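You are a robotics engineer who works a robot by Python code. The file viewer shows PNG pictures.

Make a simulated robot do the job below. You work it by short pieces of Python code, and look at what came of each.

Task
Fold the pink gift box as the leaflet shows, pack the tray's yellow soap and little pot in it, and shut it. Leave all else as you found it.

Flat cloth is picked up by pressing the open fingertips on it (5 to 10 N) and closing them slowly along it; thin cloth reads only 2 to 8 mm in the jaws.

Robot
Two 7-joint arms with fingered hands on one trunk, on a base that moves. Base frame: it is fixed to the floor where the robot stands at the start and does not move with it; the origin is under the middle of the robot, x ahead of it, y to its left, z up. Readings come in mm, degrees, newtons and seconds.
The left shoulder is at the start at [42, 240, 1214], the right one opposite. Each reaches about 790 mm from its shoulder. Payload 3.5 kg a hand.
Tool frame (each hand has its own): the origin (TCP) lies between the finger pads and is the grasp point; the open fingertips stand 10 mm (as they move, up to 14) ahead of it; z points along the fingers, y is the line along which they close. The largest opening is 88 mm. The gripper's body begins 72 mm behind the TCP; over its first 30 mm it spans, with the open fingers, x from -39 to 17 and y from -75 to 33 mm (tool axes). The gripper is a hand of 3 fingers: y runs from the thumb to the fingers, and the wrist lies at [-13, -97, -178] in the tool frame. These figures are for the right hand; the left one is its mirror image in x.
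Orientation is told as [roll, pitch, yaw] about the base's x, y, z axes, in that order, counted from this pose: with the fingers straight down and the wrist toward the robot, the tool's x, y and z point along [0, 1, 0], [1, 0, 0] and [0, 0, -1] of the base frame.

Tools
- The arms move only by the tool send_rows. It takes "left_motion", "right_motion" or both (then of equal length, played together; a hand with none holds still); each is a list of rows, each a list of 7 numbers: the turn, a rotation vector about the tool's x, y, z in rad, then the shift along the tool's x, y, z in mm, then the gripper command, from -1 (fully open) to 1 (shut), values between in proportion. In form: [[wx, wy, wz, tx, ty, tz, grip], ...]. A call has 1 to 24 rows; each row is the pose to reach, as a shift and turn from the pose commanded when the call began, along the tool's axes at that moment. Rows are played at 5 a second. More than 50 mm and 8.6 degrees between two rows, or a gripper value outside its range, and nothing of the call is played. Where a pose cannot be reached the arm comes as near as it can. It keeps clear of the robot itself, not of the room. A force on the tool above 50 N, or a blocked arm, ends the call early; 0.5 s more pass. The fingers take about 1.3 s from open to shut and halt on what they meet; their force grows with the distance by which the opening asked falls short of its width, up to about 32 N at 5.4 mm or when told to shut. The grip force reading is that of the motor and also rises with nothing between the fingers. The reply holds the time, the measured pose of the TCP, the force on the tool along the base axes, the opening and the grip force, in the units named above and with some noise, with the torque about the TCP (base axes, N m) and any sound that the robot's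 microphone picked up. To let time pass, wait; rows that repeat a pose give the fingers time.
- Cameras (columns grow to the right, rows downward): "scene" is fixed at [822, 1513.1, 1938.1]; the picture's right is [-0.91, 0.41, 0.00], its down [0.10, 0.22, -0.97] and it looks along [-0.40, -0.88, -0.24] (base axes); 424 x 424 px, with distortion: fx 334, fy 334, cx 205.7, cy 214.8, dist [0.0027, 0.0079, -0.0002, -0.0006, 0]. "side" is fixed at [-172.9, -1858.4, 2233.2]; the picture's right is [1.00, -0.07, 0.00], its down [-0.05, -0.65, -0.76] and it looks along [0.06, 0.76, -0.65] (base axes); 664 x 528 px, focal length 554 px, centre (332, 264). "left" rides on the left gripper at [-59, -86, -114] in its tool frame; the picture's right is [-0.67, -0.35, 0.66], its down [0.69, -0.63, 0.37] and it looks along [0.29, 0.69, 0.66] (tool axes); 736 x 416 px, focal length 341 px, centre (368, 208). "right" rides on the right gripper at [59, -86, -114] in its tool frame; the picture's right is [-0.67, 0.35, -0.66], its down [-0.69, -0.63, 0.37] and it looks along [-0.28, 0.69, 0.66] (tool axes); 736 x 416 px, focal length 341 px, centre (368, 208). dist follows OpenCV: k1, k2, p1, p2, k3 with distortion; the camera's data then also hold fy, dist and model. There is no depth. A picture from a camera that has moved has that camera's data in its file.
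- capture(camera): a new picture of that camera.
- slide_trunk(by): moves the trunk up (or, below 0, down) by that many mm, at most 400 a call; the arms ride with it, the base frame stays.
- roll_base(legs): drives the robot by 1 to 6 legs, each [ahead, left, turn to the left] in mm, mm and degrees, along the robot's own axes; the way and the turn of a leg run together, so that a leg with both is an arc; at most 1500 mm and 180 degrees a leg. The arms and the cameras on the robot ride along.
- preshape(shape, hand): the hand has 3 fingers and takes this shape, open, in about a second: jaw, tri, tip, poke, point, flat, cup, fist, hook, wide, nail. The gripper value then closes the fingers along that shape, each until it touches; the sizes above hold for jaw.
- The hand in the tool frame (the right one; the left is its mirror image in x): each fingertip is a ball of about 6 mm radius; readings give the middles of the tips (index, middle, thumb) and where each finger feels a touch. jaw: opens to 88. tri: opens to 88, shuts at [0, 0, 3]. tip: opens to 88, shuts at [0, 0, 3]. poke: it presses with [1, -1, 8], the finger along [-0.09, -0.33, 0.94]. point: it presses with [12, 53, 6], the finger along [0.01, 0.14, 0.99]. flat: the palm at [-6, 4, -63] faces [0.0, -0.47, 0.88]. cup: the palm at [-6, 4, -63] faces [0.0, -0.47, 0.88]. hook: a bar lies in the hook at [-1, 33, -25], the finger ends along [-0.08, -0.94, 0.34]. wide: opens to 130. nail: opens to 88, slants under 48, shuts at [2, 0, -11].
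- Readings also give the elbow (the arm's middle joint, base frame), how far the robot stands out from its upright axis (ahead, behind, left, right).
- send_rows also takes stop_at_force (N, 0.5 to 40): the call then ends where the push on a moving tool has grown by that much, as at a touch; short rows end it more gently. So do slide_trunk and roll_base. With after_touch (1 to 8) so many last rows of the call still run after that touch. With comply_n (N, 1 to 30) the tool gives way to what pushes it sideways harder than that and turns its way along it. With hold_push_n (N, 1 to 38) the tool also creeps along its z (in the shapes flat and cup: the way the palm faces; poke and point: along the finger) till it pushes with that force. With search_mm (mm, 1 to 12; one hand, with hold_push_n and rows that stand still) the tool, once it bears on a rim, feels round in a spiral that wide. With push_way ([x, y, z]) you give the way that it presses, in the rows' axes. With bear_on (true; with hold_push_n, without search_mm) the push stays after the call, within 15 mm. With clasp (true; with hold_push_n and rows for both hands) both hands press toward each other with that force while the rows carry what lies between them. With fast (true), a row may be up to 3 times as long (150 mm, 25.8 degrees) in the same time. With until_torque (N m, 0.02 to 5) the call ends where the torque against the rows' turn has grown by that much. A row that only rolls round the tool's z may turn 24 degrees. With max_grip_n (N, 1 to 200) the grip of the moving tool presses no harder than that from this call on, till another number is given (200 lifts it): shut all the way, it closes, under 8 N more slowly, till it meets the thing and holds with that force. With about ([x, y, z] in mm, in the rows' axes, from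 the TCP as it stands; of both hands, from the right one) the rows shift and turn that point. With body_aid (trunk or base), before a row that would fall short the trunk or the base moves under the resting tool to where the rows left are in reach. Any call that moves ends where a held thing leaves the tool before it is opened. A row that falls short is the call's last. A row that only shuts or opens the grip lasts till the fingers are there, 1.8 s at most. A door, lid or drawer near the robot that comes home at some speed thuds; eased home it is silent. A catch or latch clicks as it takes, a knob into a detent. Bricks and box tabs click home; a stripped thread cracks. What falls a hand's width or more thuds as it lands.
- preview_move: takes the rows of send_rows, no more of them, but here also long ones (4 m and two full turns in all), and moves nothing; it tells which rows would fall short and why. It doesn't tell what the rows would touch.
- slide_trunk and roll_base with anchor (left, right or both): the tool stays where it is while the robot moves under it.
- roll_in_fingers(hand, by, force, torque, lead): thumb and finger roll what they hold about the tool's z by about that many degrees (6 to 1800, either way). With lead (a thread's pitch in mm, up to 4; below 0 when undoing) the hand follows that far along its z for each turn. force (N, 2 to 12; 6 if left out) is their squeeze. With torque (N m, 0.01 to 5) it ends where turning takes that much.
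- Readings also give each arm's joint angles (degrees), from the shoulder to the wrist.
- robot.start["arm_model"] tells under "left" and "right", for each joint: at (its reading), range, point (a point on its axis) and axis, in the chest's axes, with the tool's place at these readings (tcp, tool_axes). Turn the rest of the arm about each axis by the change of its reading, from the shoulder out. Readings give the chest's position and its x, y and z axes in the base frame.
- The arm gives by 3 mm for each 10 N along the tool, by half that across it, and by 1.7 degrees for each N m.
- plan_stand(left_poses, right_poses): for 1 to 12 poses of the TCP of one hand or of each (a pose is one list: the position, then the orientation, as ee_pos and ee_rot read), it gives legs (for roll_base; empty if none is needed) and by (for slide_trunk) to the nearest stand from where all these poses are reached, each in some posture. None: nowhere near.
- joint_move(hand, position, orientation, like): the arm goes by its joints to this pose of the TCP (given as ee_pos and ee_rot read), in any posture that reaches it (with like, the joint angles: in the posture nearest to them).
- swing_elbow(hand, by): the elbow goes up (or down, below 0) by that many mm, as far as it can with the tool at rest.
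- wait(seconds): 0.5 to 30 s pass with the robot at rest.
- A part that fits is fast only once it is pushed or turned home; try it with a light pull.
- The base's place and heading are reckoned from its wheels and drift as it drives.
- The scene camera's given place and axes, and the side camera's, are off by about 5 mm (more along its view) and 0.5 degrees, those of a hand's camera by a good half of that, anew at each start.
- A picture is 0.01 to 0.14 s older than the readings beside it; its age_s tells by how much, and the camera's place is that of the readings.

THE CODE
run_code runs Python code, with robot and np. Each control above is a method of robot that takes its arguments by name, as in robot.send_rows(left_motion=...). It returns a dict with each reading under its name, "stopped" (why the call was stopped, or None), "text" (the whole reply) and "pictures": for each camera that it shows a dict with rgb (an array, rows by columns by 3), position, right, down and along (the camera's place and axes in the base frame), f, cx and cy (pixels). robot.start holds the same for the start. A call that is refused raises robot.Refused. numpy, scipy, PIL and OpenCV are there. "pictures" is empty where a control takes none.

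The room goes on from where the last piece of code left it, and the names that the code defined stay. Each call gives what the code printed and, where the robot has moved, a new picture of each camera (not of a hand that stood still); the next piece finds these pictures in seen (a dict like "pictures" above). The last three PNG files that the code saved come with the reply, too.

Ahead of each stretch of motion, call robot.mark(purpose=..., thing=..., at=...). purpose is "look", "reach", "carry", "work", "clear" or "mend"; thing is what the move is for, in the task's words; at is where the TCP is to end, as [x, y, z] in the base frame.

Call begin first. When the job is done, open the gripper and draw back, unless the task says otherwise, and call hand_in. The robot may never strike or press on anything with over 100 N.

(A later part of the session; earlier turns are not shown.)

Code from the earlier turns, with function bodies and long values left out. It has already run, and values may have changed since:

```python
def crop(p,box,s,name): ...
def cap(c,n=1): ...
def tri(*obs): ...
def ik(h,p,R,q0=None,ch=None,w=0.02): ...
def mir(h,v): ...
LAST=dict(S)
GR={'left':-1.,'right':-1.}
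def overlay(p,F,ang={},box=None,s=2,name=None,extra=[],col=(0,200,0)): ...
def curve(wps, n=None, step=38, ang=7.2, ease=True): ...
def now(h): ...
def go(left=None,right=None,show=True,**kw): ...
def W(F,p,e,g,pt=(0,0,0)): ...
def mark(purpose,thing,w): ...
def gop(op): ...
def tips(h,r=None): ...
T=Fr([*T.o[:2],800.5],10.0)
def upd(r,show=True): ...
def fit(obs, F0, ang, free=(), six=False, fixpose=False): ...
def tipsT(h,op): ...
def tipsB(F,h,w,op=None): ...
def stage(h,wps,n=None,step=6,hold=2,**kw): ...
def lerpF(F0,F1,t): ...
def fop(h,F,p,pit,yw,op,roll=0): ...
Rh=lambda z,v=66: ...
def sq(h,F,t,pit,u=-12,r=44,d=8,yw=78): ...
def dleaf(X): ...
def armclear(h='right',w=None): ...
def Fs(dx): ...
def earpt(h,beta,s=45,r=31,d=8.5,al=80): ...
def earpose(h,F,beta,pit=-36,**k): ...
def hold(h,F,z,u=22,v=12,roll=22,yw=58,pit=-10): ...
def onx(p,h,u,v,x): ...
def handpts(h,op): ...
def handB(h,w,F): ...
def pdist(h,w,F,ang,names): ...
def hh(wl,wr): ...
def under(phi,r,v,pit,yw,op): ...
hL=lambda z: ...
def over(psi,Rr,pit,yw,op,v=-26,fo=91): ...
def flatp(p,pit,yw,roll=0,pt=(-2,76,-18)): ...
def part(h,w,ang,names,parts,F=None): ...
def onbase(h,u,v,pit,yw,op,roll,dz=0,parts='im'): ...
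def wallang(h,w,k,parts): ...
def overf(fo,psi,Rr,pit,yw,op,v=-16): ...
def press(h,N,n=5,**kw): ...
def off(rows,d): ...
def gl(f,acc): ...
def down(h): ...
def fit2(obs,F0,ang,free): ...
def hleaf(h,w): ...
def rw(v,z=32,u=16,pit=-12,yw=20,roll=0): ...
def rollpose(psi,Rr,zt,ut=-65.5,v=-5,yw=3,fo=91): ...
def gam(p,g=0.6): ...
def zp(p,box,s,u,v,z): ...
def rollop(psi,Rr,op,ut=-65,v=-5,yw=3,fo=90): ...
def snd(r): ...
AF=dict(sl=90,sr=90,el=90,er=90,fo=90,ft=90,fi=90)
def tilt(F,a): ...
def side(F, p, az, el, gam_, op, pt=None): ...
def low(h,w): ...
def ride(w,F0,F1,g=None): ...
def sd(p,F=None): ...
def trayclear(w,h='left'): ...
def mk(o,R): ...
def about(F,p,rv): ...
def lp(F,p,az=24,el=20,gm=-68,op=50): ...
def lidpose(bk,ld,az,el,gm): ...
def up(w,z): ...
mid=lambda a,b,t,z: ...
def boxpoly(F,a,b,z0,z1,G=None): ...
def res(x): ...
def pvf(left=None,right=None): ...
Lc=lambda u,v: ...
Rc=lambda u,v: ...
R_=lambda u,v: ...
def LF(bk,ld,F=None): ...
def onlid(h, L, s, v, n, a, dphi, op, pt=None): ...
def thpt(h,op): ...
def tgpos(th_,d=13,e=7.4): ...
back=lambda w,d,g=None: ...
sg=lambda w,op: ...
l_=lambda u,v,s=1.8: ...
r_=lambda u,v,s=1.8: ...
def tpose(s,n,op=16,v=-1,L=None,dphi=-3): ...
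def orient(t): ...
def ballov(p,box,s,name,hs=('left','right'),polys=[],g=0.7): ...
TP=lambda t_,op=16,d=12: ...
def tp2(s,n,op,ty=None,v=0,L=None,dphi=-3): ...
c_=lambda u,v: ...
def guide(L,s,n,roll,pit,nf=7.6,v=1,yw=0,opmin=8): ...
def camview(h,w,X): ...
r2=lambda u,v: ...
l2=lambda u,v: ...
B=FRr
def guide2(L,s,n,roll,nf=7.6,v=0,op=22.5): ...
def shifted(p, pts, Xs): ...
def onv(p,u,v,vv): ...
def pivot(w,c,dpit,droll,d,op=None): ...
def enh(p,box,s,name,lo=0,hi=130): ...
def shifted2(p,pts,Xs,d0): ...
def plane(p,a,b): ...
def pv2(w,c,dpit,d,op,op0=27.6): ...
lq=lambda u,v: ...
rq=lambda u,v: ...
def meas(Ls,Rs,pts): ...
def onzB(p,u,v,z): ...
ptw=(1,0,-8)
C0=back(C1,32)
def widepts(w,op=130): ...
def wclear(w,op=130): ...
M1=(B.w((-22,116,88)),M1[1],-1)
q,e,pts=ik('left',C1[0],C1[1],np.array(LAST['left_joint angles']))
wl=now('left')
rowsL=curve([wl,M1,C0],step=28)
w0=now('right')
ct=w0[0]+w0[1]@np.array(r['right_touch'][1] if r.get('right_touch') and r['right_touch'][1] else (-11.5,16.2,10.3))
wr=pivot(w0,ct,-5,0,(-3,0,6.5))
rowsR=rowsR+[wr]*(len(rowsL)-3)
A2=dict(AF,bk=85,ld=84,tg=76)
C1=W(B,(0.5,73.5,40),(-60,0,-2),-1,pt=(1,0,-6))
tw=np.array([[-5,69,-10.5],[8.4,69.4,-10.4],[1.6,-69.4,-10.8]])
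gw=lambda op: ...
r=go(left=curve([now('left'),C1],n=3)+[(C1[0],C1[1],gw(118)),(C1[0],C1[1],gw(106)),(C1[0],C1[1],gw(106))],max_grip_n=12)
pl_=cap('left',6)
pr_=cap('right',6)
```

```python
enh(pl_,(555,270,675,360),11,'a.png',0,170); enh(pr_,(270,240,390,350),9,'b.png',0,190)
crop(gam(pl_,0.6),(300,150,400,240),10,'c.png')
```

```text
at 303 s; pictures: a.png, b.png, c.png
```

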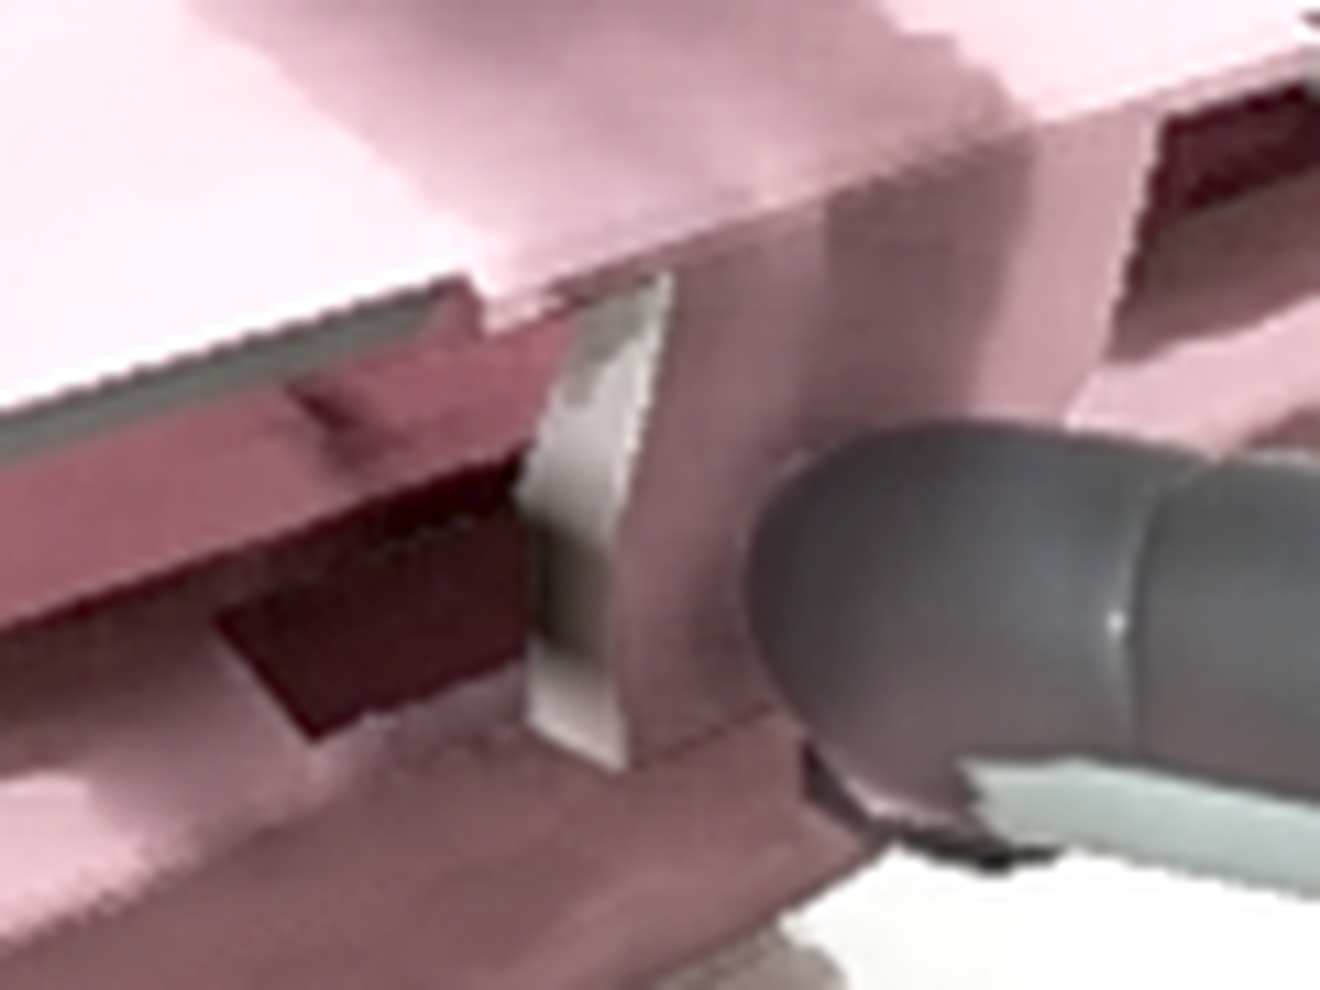

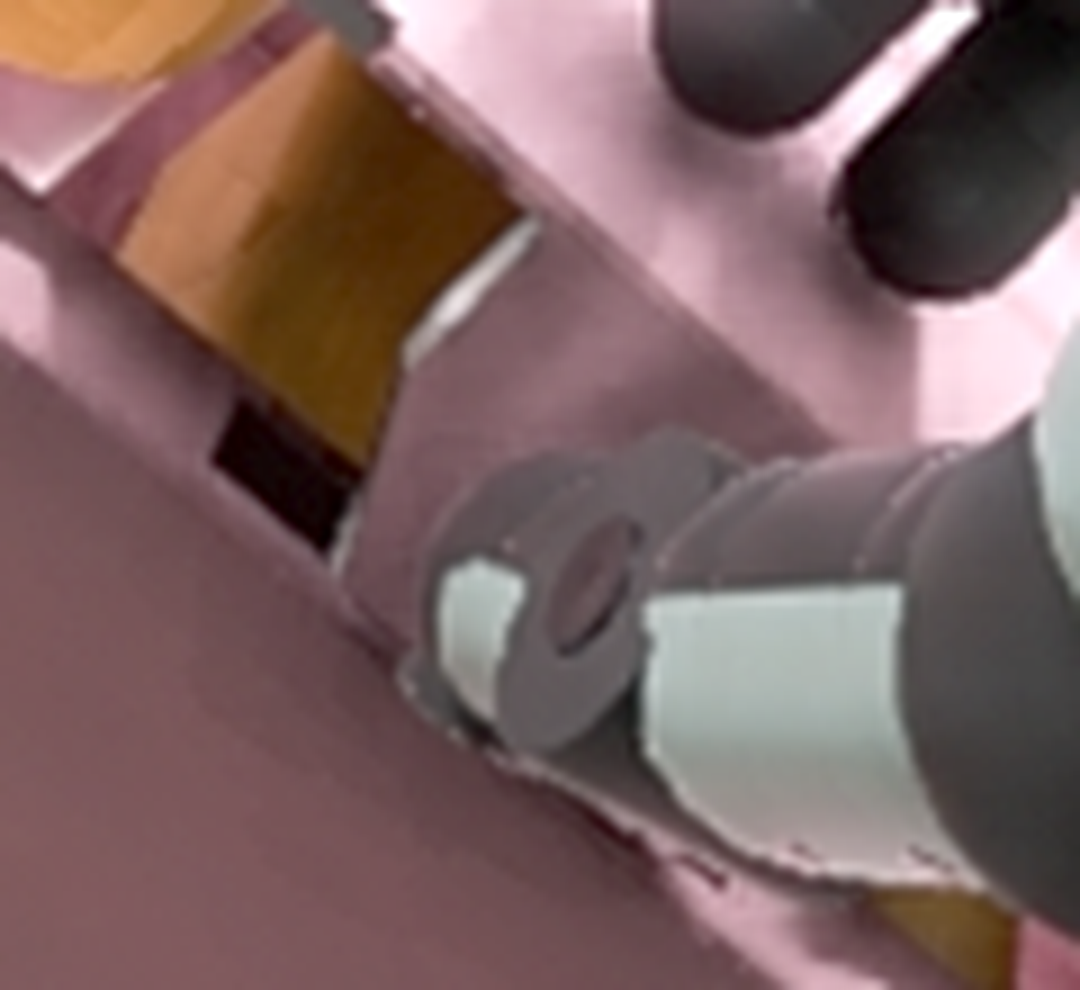

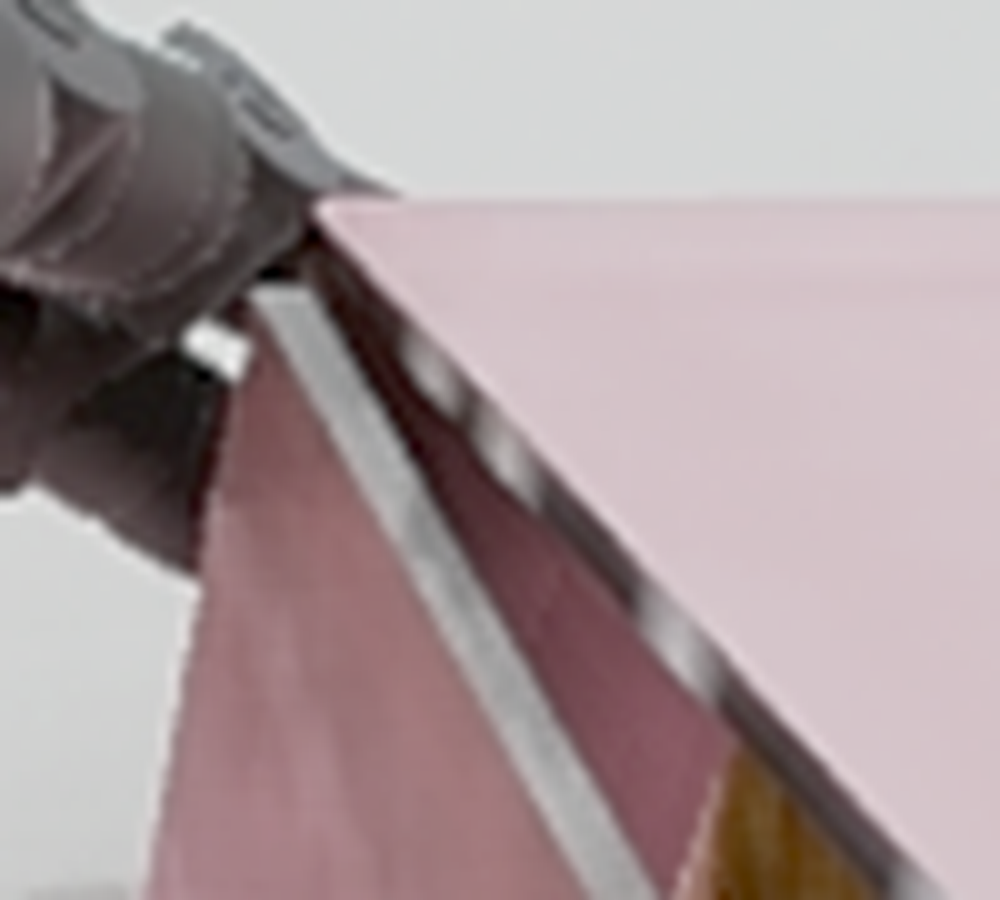

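```python
r3=lambda u,v:(pr_,u/2.5-.5,v/2.5-.5); lq=lambda u,v:(pl_,555+u/11-.5,270+v/11-.5); rq=lambda u,v:(pr_,270+u/9-.5,240+v/9-.5)
oR=[(*r3(524,376),'ld',(220,81.5,1)),(*r3(1172,965),'ld',(220,-81.5,1)),(*r3(673,311),'bk',(112.5,81.5,0)),(*rq(240,397),'ft',(-115,17.7,0)),(*rq(208,460),'ft',(-110,17.7,0)),(*r3(411,476),'fo',(-110.5,82.5,-0.7)),(*r3(255,670),'fo',(-56,82.5,-0.7)),(*r3(422,466),'sl',(-53,135,1)),(*r3(1088,1025),'sr',(-53,-135,1))]
F_,a_=fit(oR,B,dict(AF,bk=89,ld=81),('bk','ld')); print(B.l(F_.o),F_.yaw-B.yaw)
F6,a6=fit(oR,B,dict(AF,bk=89,ld=81),('bk','ld'),six=True); print(B.l(F6.o),F6.yaw-B.yaw)
Bold=B; B=F_; SX=B.w([(-51,17.7,56),(-56,17.7,56),(-51,-17.7,56),(-56,-17.7,56)])
def meas(Ls,Rs,pts):
    pL=shifted2(pl_,[lq(*x) for x in Ls],SX[:len(Ls)],np.zeros(3)); pR=shifted2(pr_,[rq(*x) for x in Rs],SX[:len(Rs)],np.zeros(3))
    for n,a,b in pts:
        X,e=tri((pL,*lq(*a)[1:]),(pR,*rq(*b)[1:])); print(n,B.l(X),e)
    return pL,pR
pL,pR=meas([(213,622),(315,742)],[(240,397),(208,460)],[('tipL',(630,772),(338,592)),('root',(672,275),(543,228)),('corner',(622,500),(405,372))])
print(onv(pL,*lq(530,722)[1:],10.3),onv(pL,*lq(630,772)[1:],10.3),B.l(pL['position']),B.l(tips('right')))
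```

```text
T [ 85.4 -39.1   1.4] yaw 6.1 roll,pitch [ 0. -0.] {'sl': 90.0, 'sr': 90.0, 'el': 90.0, 'er': 90.0, 'fo': 90.0, 'ft': 90.0, 'fi': 90.0, 'bk': 89.8, 'ld': 80.1} res [1.  0.5 1.3 0.3 0.5 0.6 1.9 1.4 1.1]
[ 0.2 -4.9  0. ] 0.8802395509759879
T [ 86.2 -39.1   0.9] yaw 6.1 roll,pitch [ 0.1 -0.3] {'sl': 90.0, 'sr': 90.0, 'el': 90.0, 'er': 90.0, 'fo': 90.0, 'ft': 90.0, 'fi': 90.0, 'bk': 90.3, 'ld': 79.1} res [0.9 0.4 1.3 0.3 0.4 0.3 1.6 1.5 1.1]
[ 1.1 -4.9 -0.5] 0.8975143656047466
shift [0.3 1.8 3.6] 0.11040830127441836
shift [-0.2 -0.3  0.2] 0.11289786733300389
tipL [-61.3  10.6  59.4] [0.1, 0.1]
root [-52.9  15.3  76.6] [0.5, 0.5]
corner [-56.7  15.2  68.7] [1.0, 1.0]
[-58.3  10.3  57.8] [-61.2  10.3  59.3] [-82.4 150.1 149.4] [[-31.4  10.6  79.8]
 [-30.1  -3.   79.8]
 [-61.2   5.8  67. ]]
at 303 s; pictures: none, as the robot has not moved
```

```python
w0=now('right')
wt=(w0[0]+B.R@[4.3,-1.5,-0.4],w0[1],w0[2])
mark('work','tongue of the lid',wt)
r=go(right=[mid(w0,wt,0.5,0),wt])
print(r['right_fingertips'],B.l(tips('right')),r['right_grip_force'],r['left_grip_force'])
pl_=cap('left',6); pr_=cap('right',6)
enh(pl_,(555,270,675,360),11,'a.png',0,170); enh(pr_,(270,240,390,350),9,'b.png',0,190)
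```

```text
left tcpB [ 0.7 75.1 36.9] F [-0.4  1.8  1. ] op 114.2 touch [[-5.6, 58.6, -15.2], [8.8, 58.6, -3.7], [-1.3, -56.8, -5.6]]
right tcpB [-42.3   3.4  77.5] F [-1.2 -0.4  1.5] op 19.6 touch [None, [-12.5, 13.5, 10.1], [-0.2, -13.0, 6.4]]
clock: 304.1
[[4.8, 14.8, 3.0], [-9.3, 15.8, 4.8], [0.3, -17.6, 2.9]] [[-27.6   8.3  80.7]
 [-25.8  -5.7  79.1]
 [-57.4   3.6  67.9]] 0.1 11.8
at 304 s; pictures: scene, right, left, side, a.png, b.png
```

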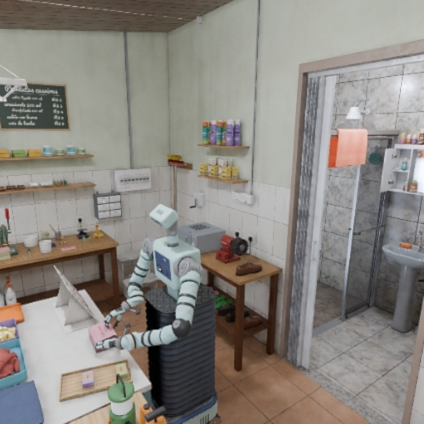

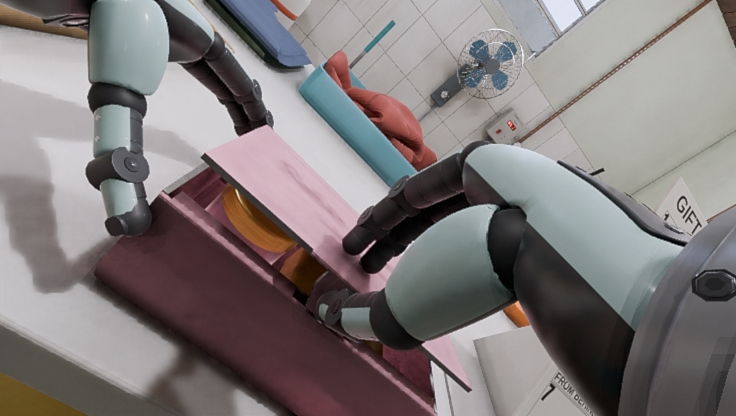

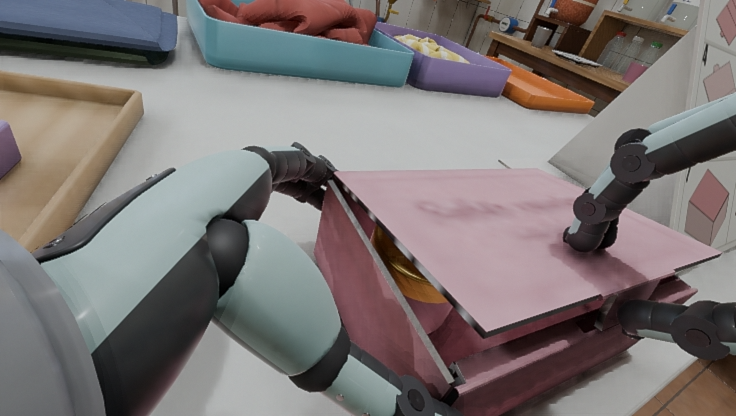

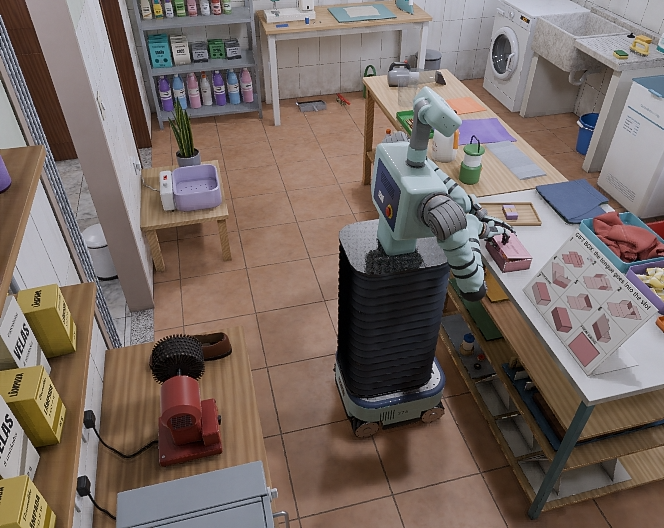

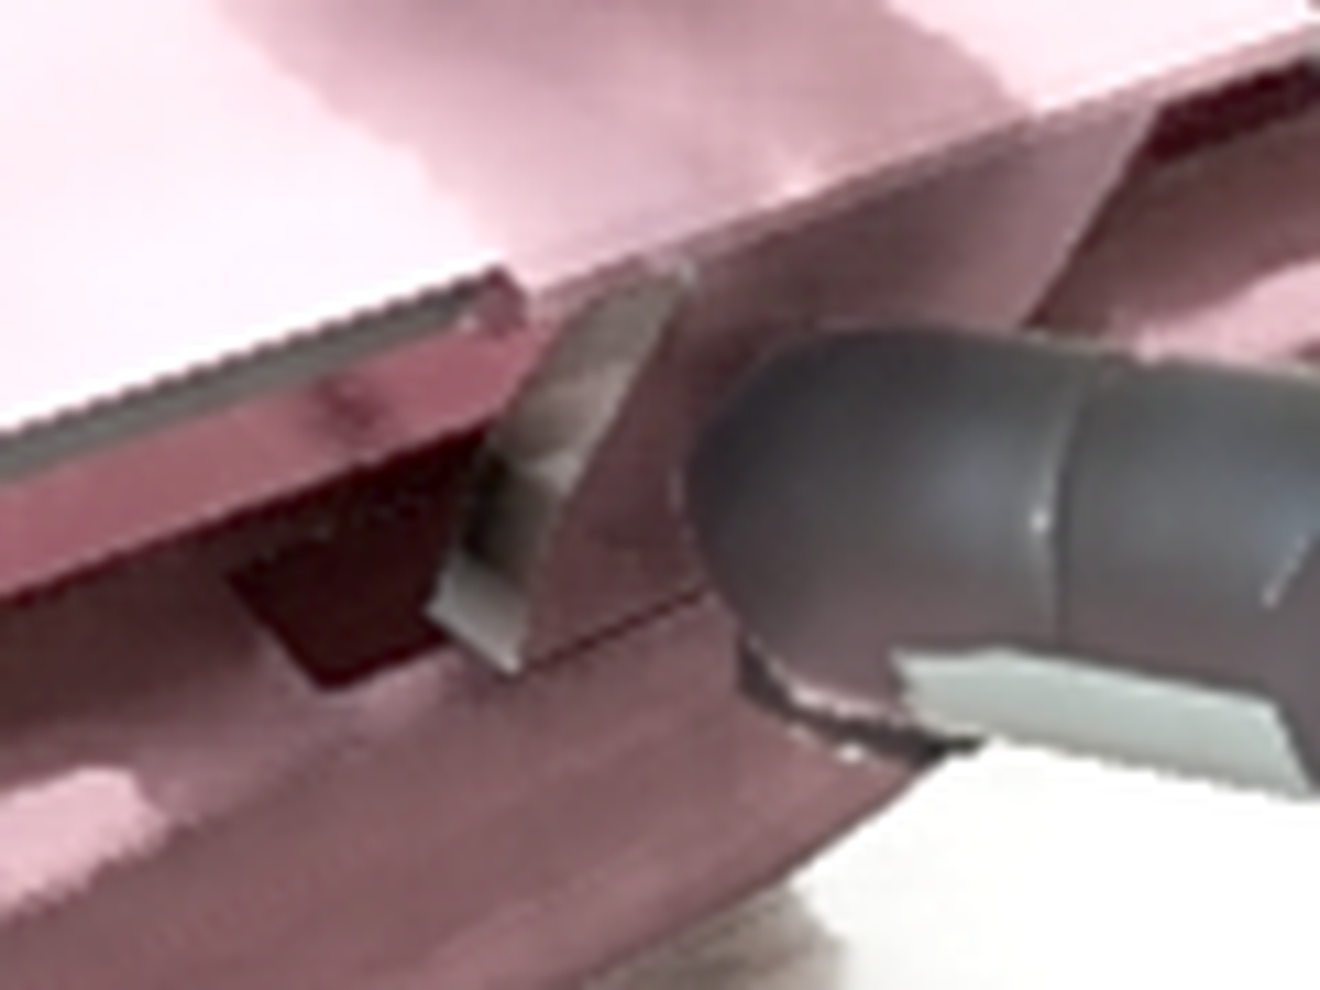

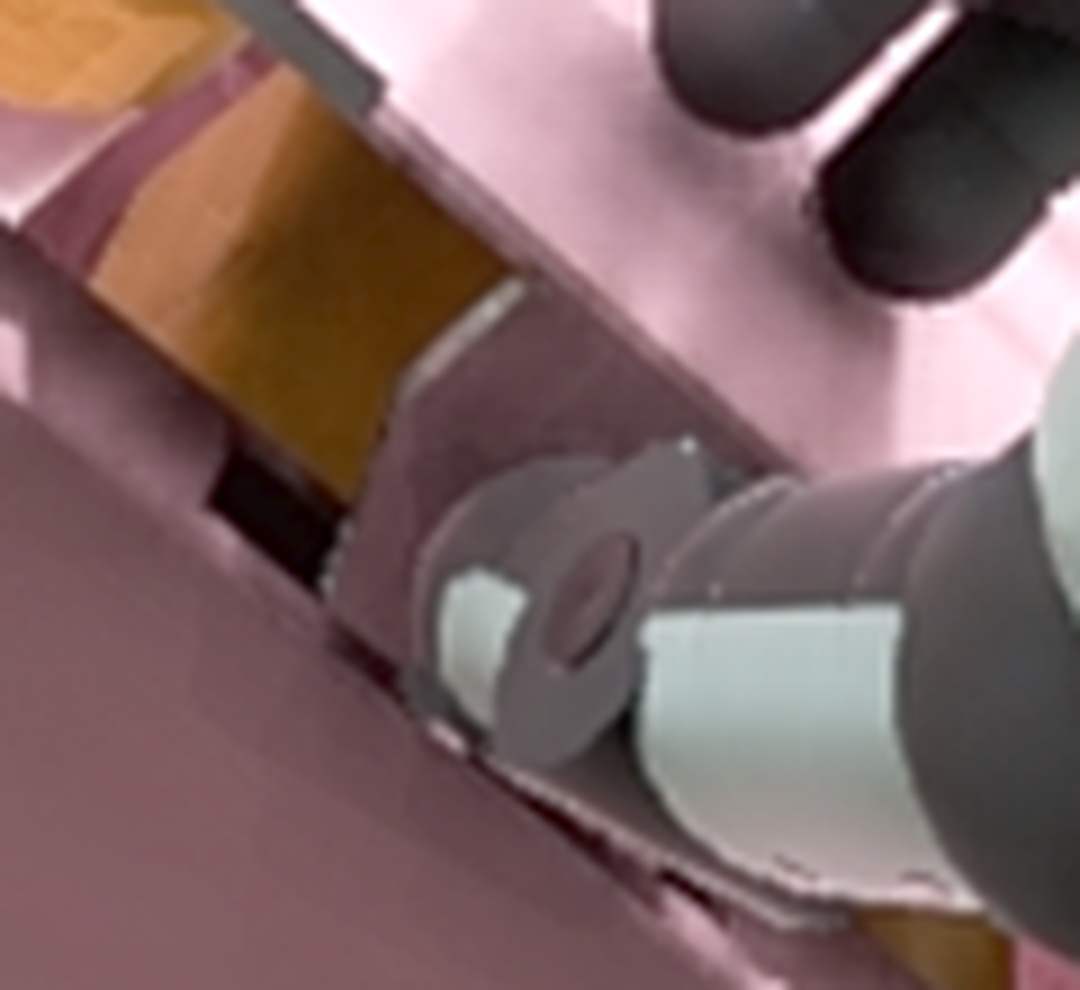

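```python
pL,pR=meas([(225,578),(322,693)],[(240,440),(205,503)],[('tipL',(520,675),(325,618)),('root',(697,272),(530,288)),('corner',(568,490),(400,405))])
print('inner',onv(pL,*lq(425,612)[1:],10.4),'outer',onv(pL,*lq(520,675)[1:],10.4))
```

```text
shift [-1.   3.7  3.7] 0.1677913246327165
shift [-0.1  1.5  0.3] 0.19206235826304408
tipL [-58.1  10.5  57.3] [0.2, 0.2]
root [-54.3  15.7  76. ] [0.6, 0.6]
corner [-56.1  15.8  67.4] [0.1, 0.1]
inner [-54.6  10.4  56.4] outer [-58.   10.4  57.4]
at 304 s; pictures: none, as the robot has not moved
```

```python
w0=now('right')
rows=[(w0[0]+B.R@[du,0,dz],w0[1],w0[2]) for du,dz in((0.8,-1.0),(1.7,-1.7),(2.4,-2.4),(2.4,-4.2))]
r=go(right=rows,stop_at_force=5)
print(r['right_fingertips'],B.l(tips('right')),r['right_grip_force'],r['left_grip_force'])
pl_=cap('left',6); pr_=cap('right',6)
enh(pl_,(555,270,675,360),11,'a.png',0,170); enh(pr_,(270,240,390,350),9,'b.png',0,190)
```

```text
left tcpB [ 1.  75.1 37. ] F [2.3 1.2 1.2] op 114.2 touch [[-5.2, 58.6, -15.1], [9.2, 58.4, -4.0], [-0.3, -57.3, -4.9]]
right tcpB [-40.5   4.   74.6] F [-2.   0.1  5.2] op 21.2 touch [None, [-12.4, 14.8, 9.5], [0.0, -11.5, 3.9]]
clock: 305.4
[[4.8, 14.8, 3.0], [-8.9, 15.4, 3.0], [0.3, -17.6, 2.9]] [[-25.7   8.9  77.8]
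 [-25.   -4.7  77.8]
 [-55.5   4.2  65. ]] 0.1 11.7
at 305 s; pictures: scene, right, side, a.png, b.png
```

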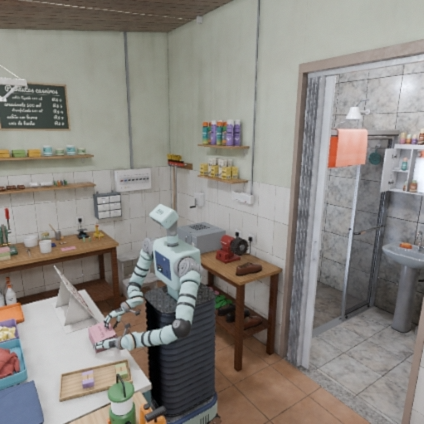

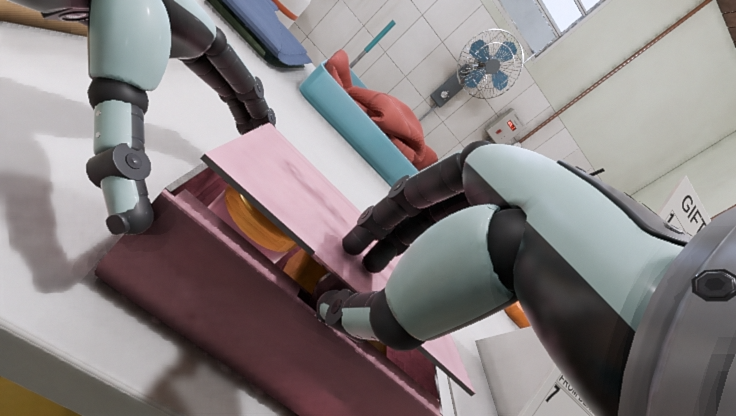

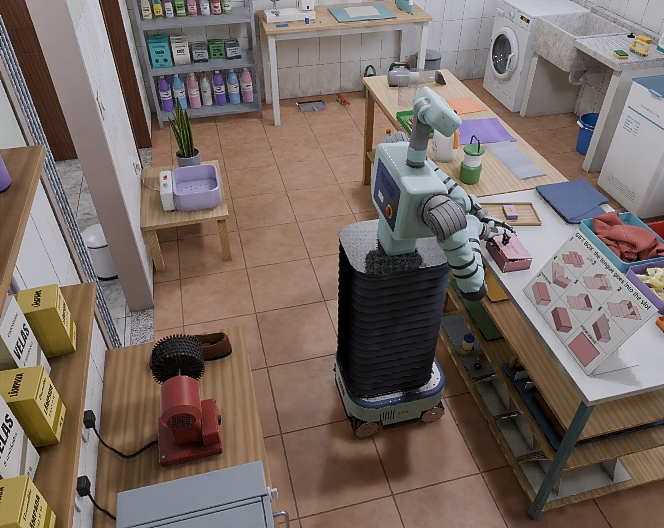

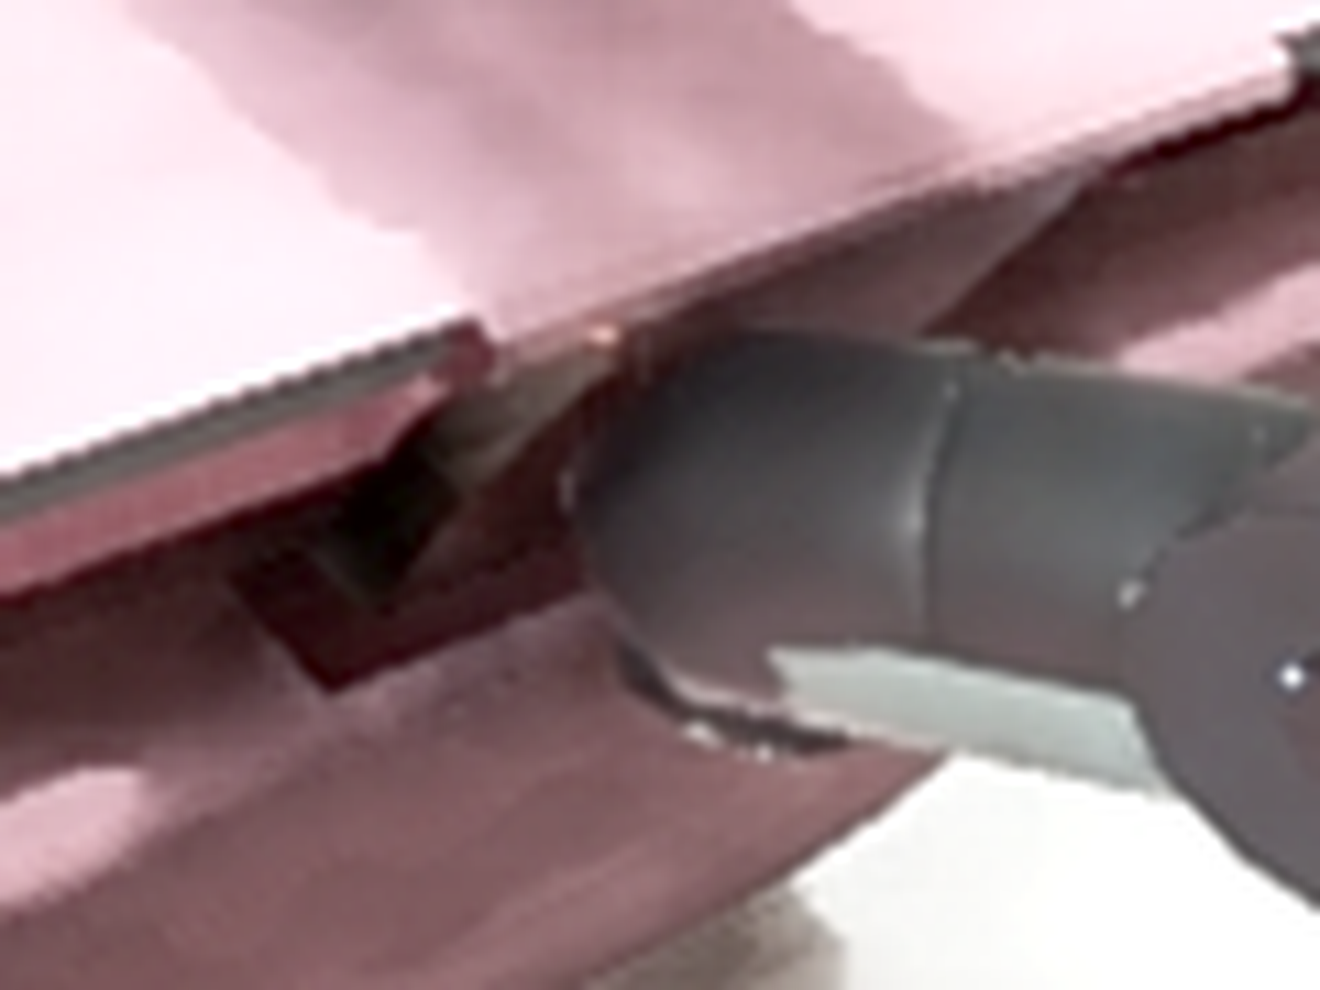

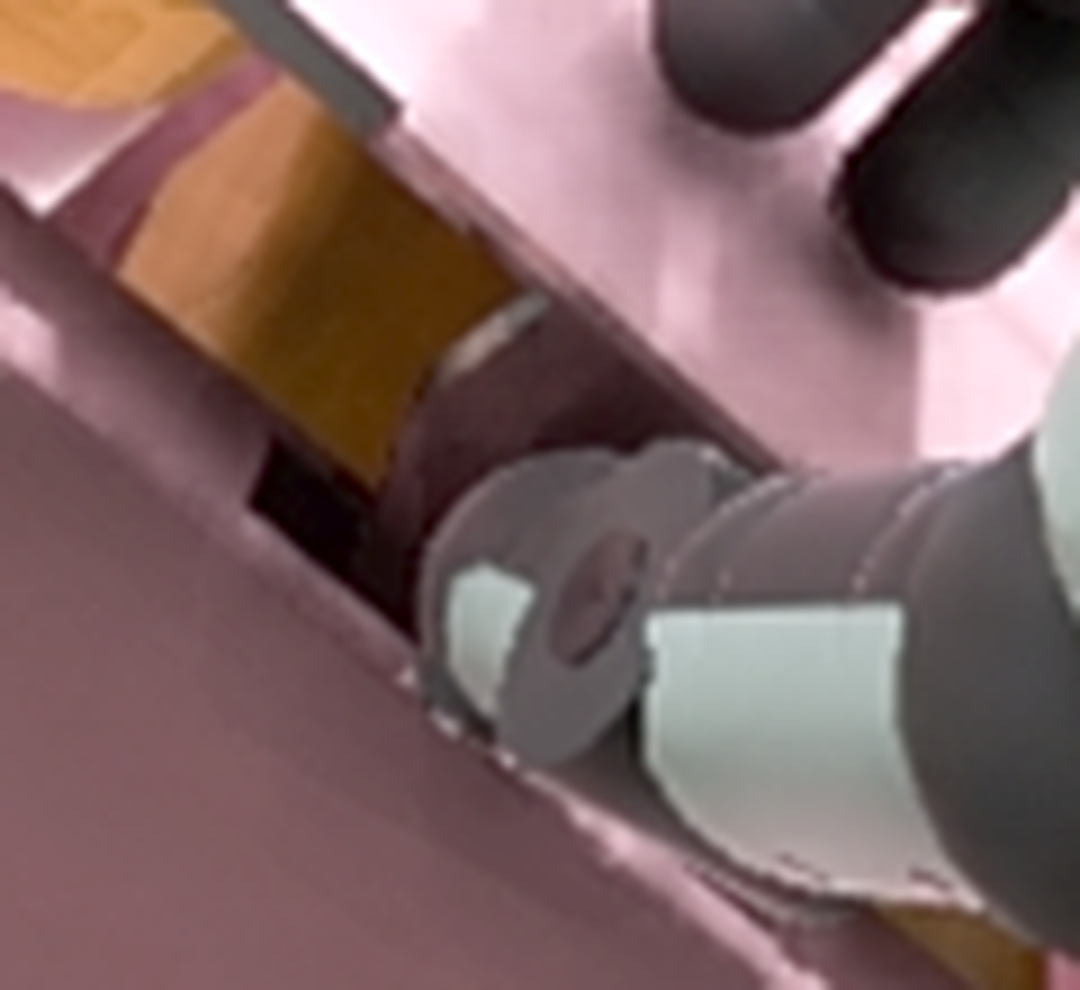

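```python
enh(pl_,(565,295,625,345),22,'a.png',0,75); enh(pr_,(285,265,335,325),18,'b.png',0,90)
pL,pR=meas([(225,575),(330,693)],[(273,437),(243,503)],[('tipL',(385,605),(365,560)),('root',(630,345),(548,305)),('corner',(465,495),(428,395))])
print('inner',onv(pL,*lq(300,545)[1:],10.4),'outer',onv(pL,*lq(385,605)[1:],10.4))
```

```text
shift [-1.   2.2  2.4] 0.09711757176904712
shift [-1.1  1.1  0.2] 0.08934397398940064
tipL [-53.6  11.   55.8] [0.2, 0.2]
root [-54.1  15.7  73. ] [0.4, 0.4]
corner [-53.8  15.7  64.8] [0.6, 0.6]
inner [-50.4  10.4  54.4] outer [-53.6  10.4  55.2]
at 305 s; pictures: a.png, b.png
```

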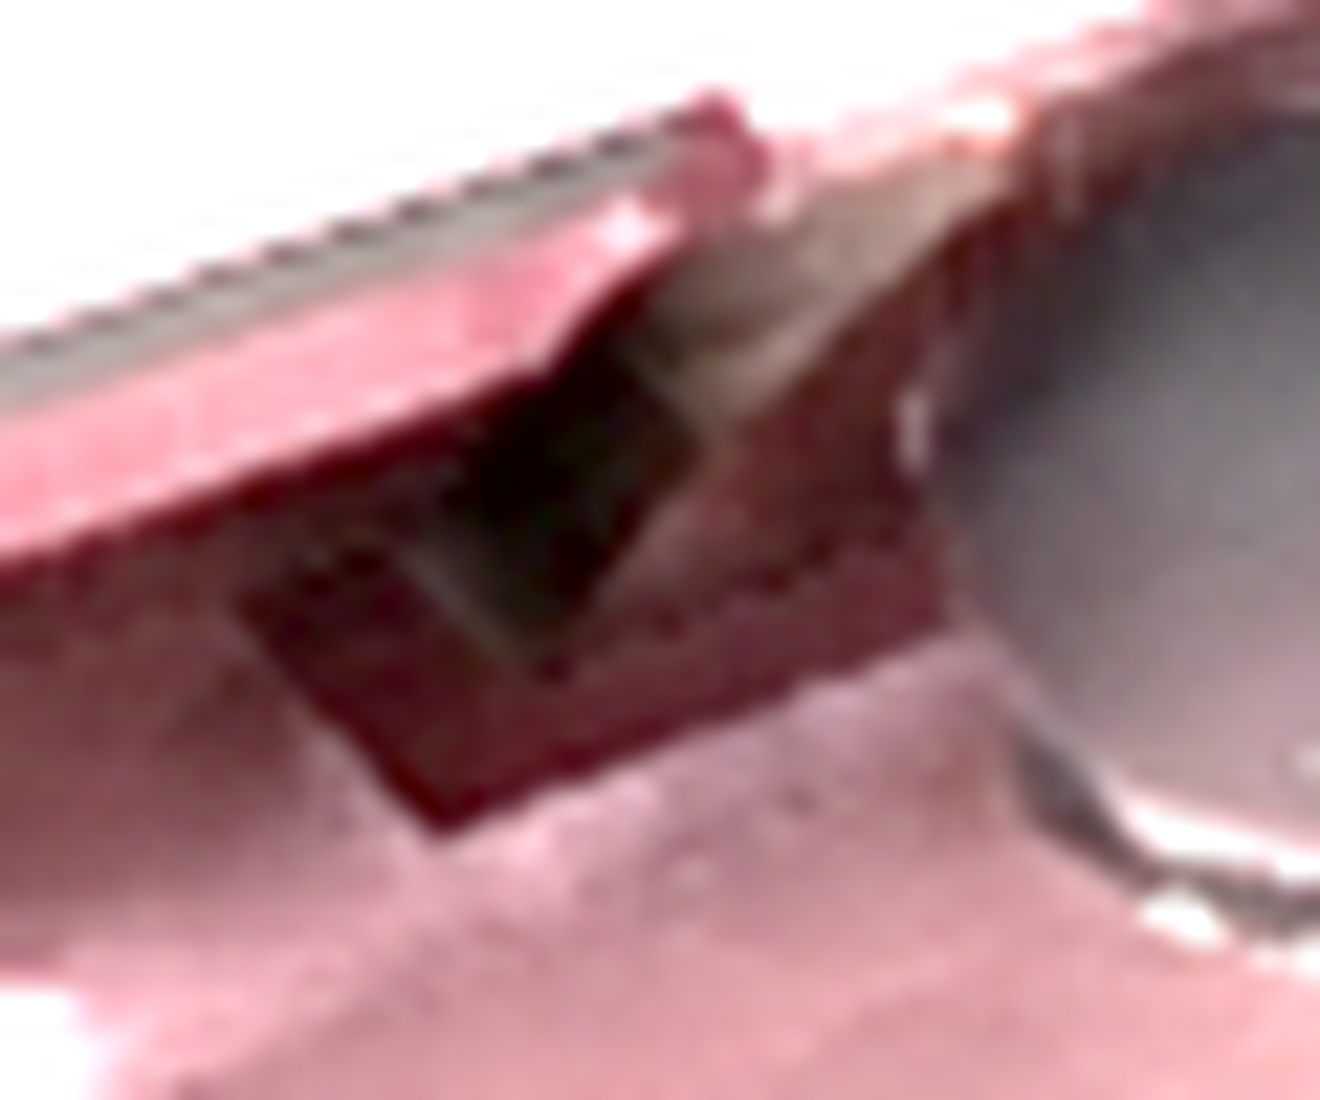

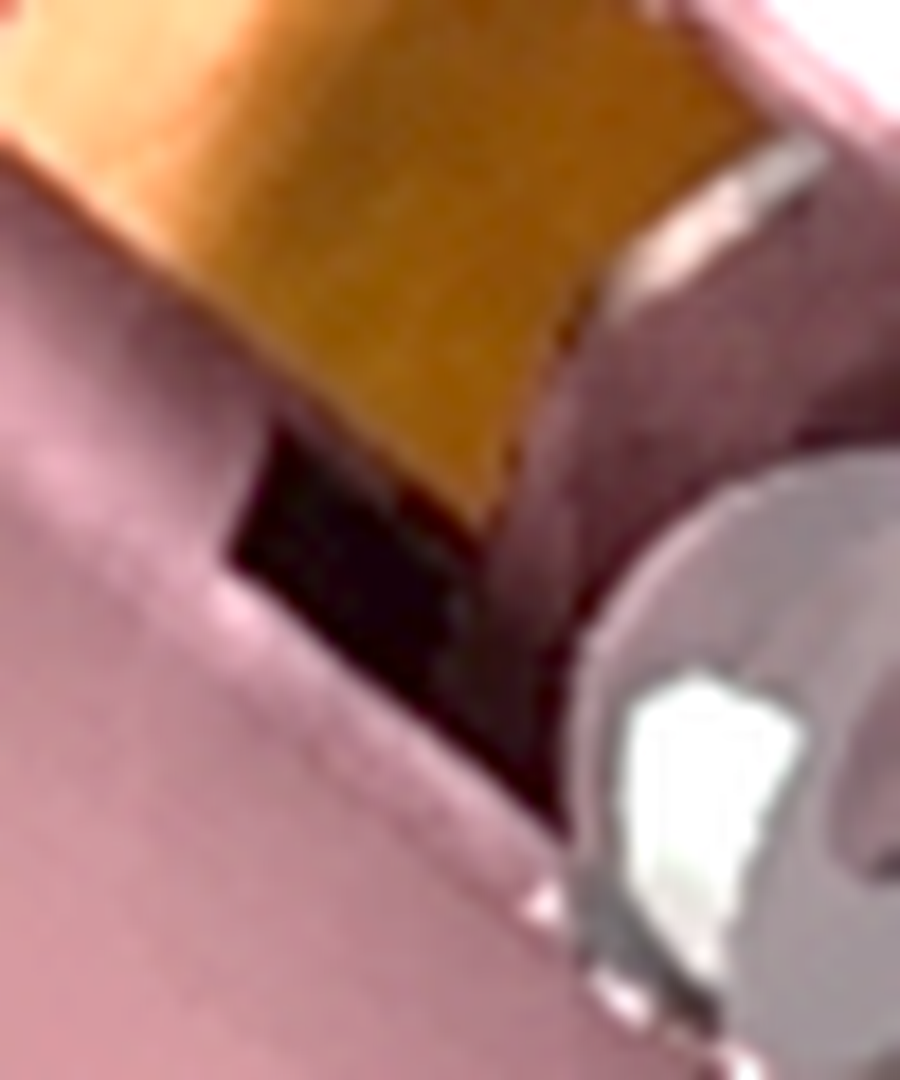

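```python
w0=now('right')
rows=[(w0[0]+B.R@[du,0,dz],w0[1],w0[2]) for du,dz in((-0.7,0.4),(-1.3,0.6),(-1.3,0.6),(-1.3,0.6))]
r=go(right=rows)
print(r['right_fingertips'],B.l(tips('right')),r['right_grip_force'],r['left_grip_force'],r.get('right_mean force'))
pl_=cap('left',8); pr_=cap('right',8)
enh(pl_,(565,295,625,345),22,'a.png',0,90); enh(pr_,(285,265,335,325),18,'b.png',0,100)
```

```text
left tcpB [ 1.2 75.3 37.3] F [4.6 1.7 0.6] op 114.5 touch [[-5.5, 57.3, -14.3], [8.7, 57.5, -3.8], [-1.3, -57.2, -4.4]]
right tcpB [-42.    2.4  75.1] F [-2.3 -1.1  4.1] op 20.0 touch [None, [-11.9, 14.7, 9.7], [-0.2, -11.6, 4.1]]
clock: 306.4
[[4.8, 14.8, 3.0], [-8.2, 17.5, 3.2], [0.1, -15.9, 3.1]] [[-27.3   7.4  78.3]
 [-24.6  -5.6  79. ]
 [-55.4   2.5  66. ]] 0.0 11.9 [-2.36, -1.27, 3.94]
at 306 s; pictures: scene, side, a.png, b.png
```

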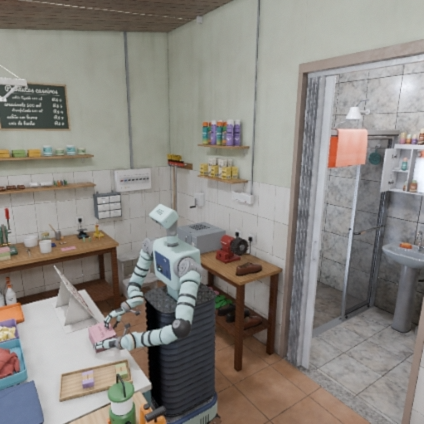

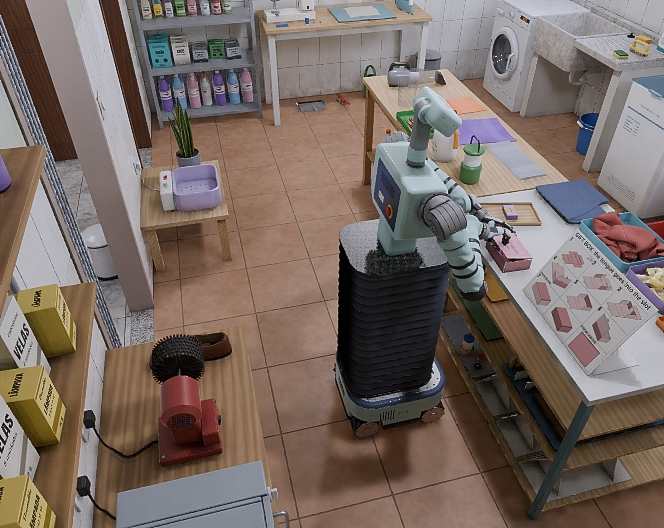

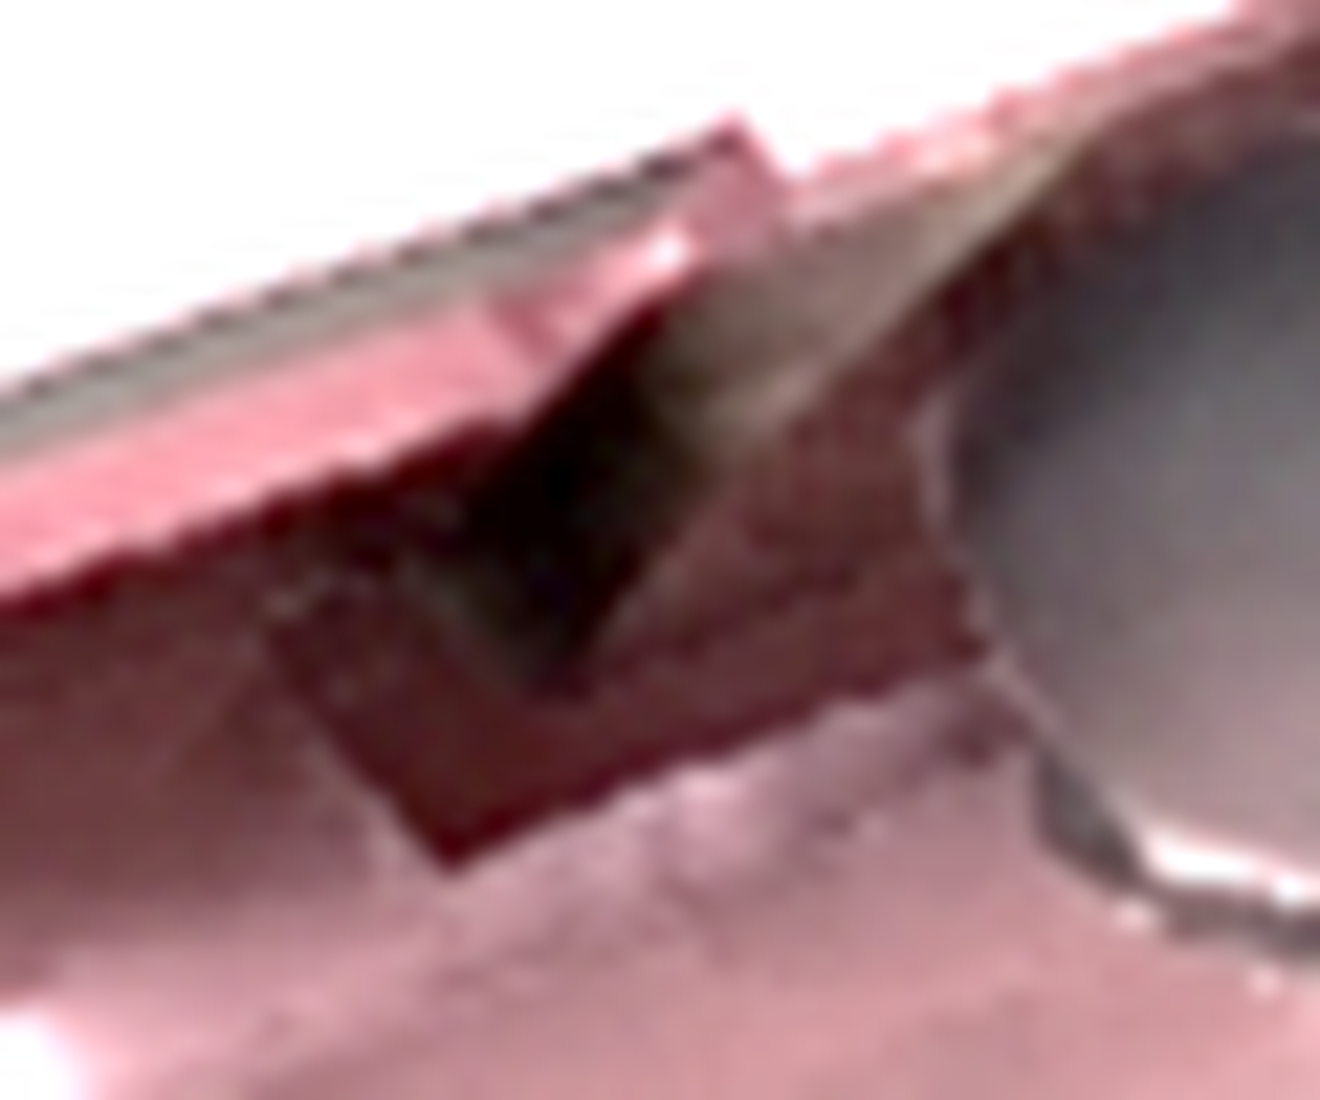

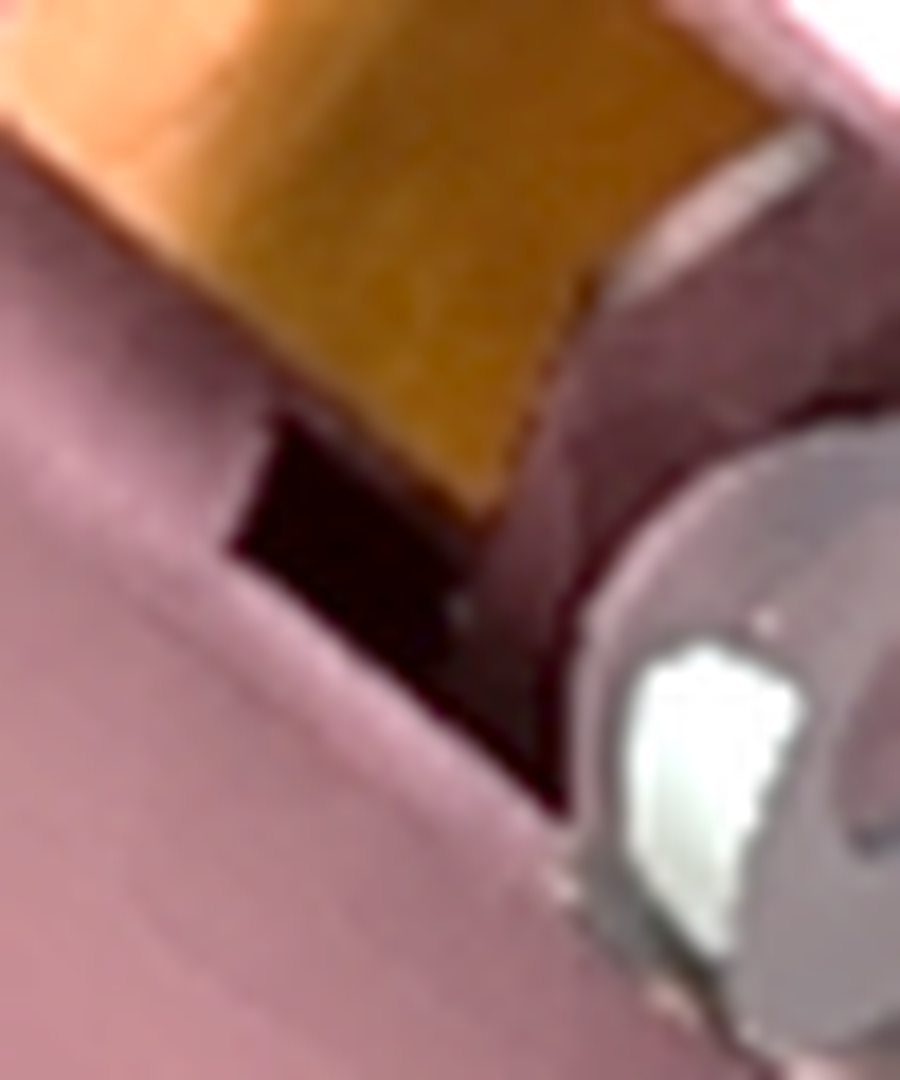

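```python
w0=now('right')
wt=(w0[0]-w0[1][:,1]*2.0,w0[1],gop(24))
r=go(right=[wt,wt,wt,wt])
print(r['right_fingertips'],B.l(tips('right')),r['right_grip_force'],r['left_grip_force'],r.get('right_mean force'))
pl_=cap('left',8); pr_=cap('right',8)
enh(pl_,(565,295,625,345),22,'a.png',0,110); enh(pr_,(285,265,335,325),18,'b.png',0,120)
```

```text
left tcpB [ 0.4 75.3 36.9] F [0.3 1.4 0.9] op 101.4 touch [[-6.2, 49.1, -2.0], None, [-2.8, -46.4, 6.8]]
right tcpB [-42.1   4.1  72. ] F [-1.1 -0.4  1.1] op 22.6 touch [None, [-12.6, 16.6, 10.6], [-3.9, -14.9, 4.7]]
clock: 307.7
[[5.1, 16.9, 2.8], [-9.2, 17.1, 3.8], [-0.3, -20.2, 3.3]] [[-25.5   9.5  76.2]
 [-24.7  -4.8  75.1]
 [-59.3   3.8  61. ]] 0.1 6.7 [-0.68, -0.56, 1.84]
at 308 s; pictures: scene, left, side, a.png, b.png
```

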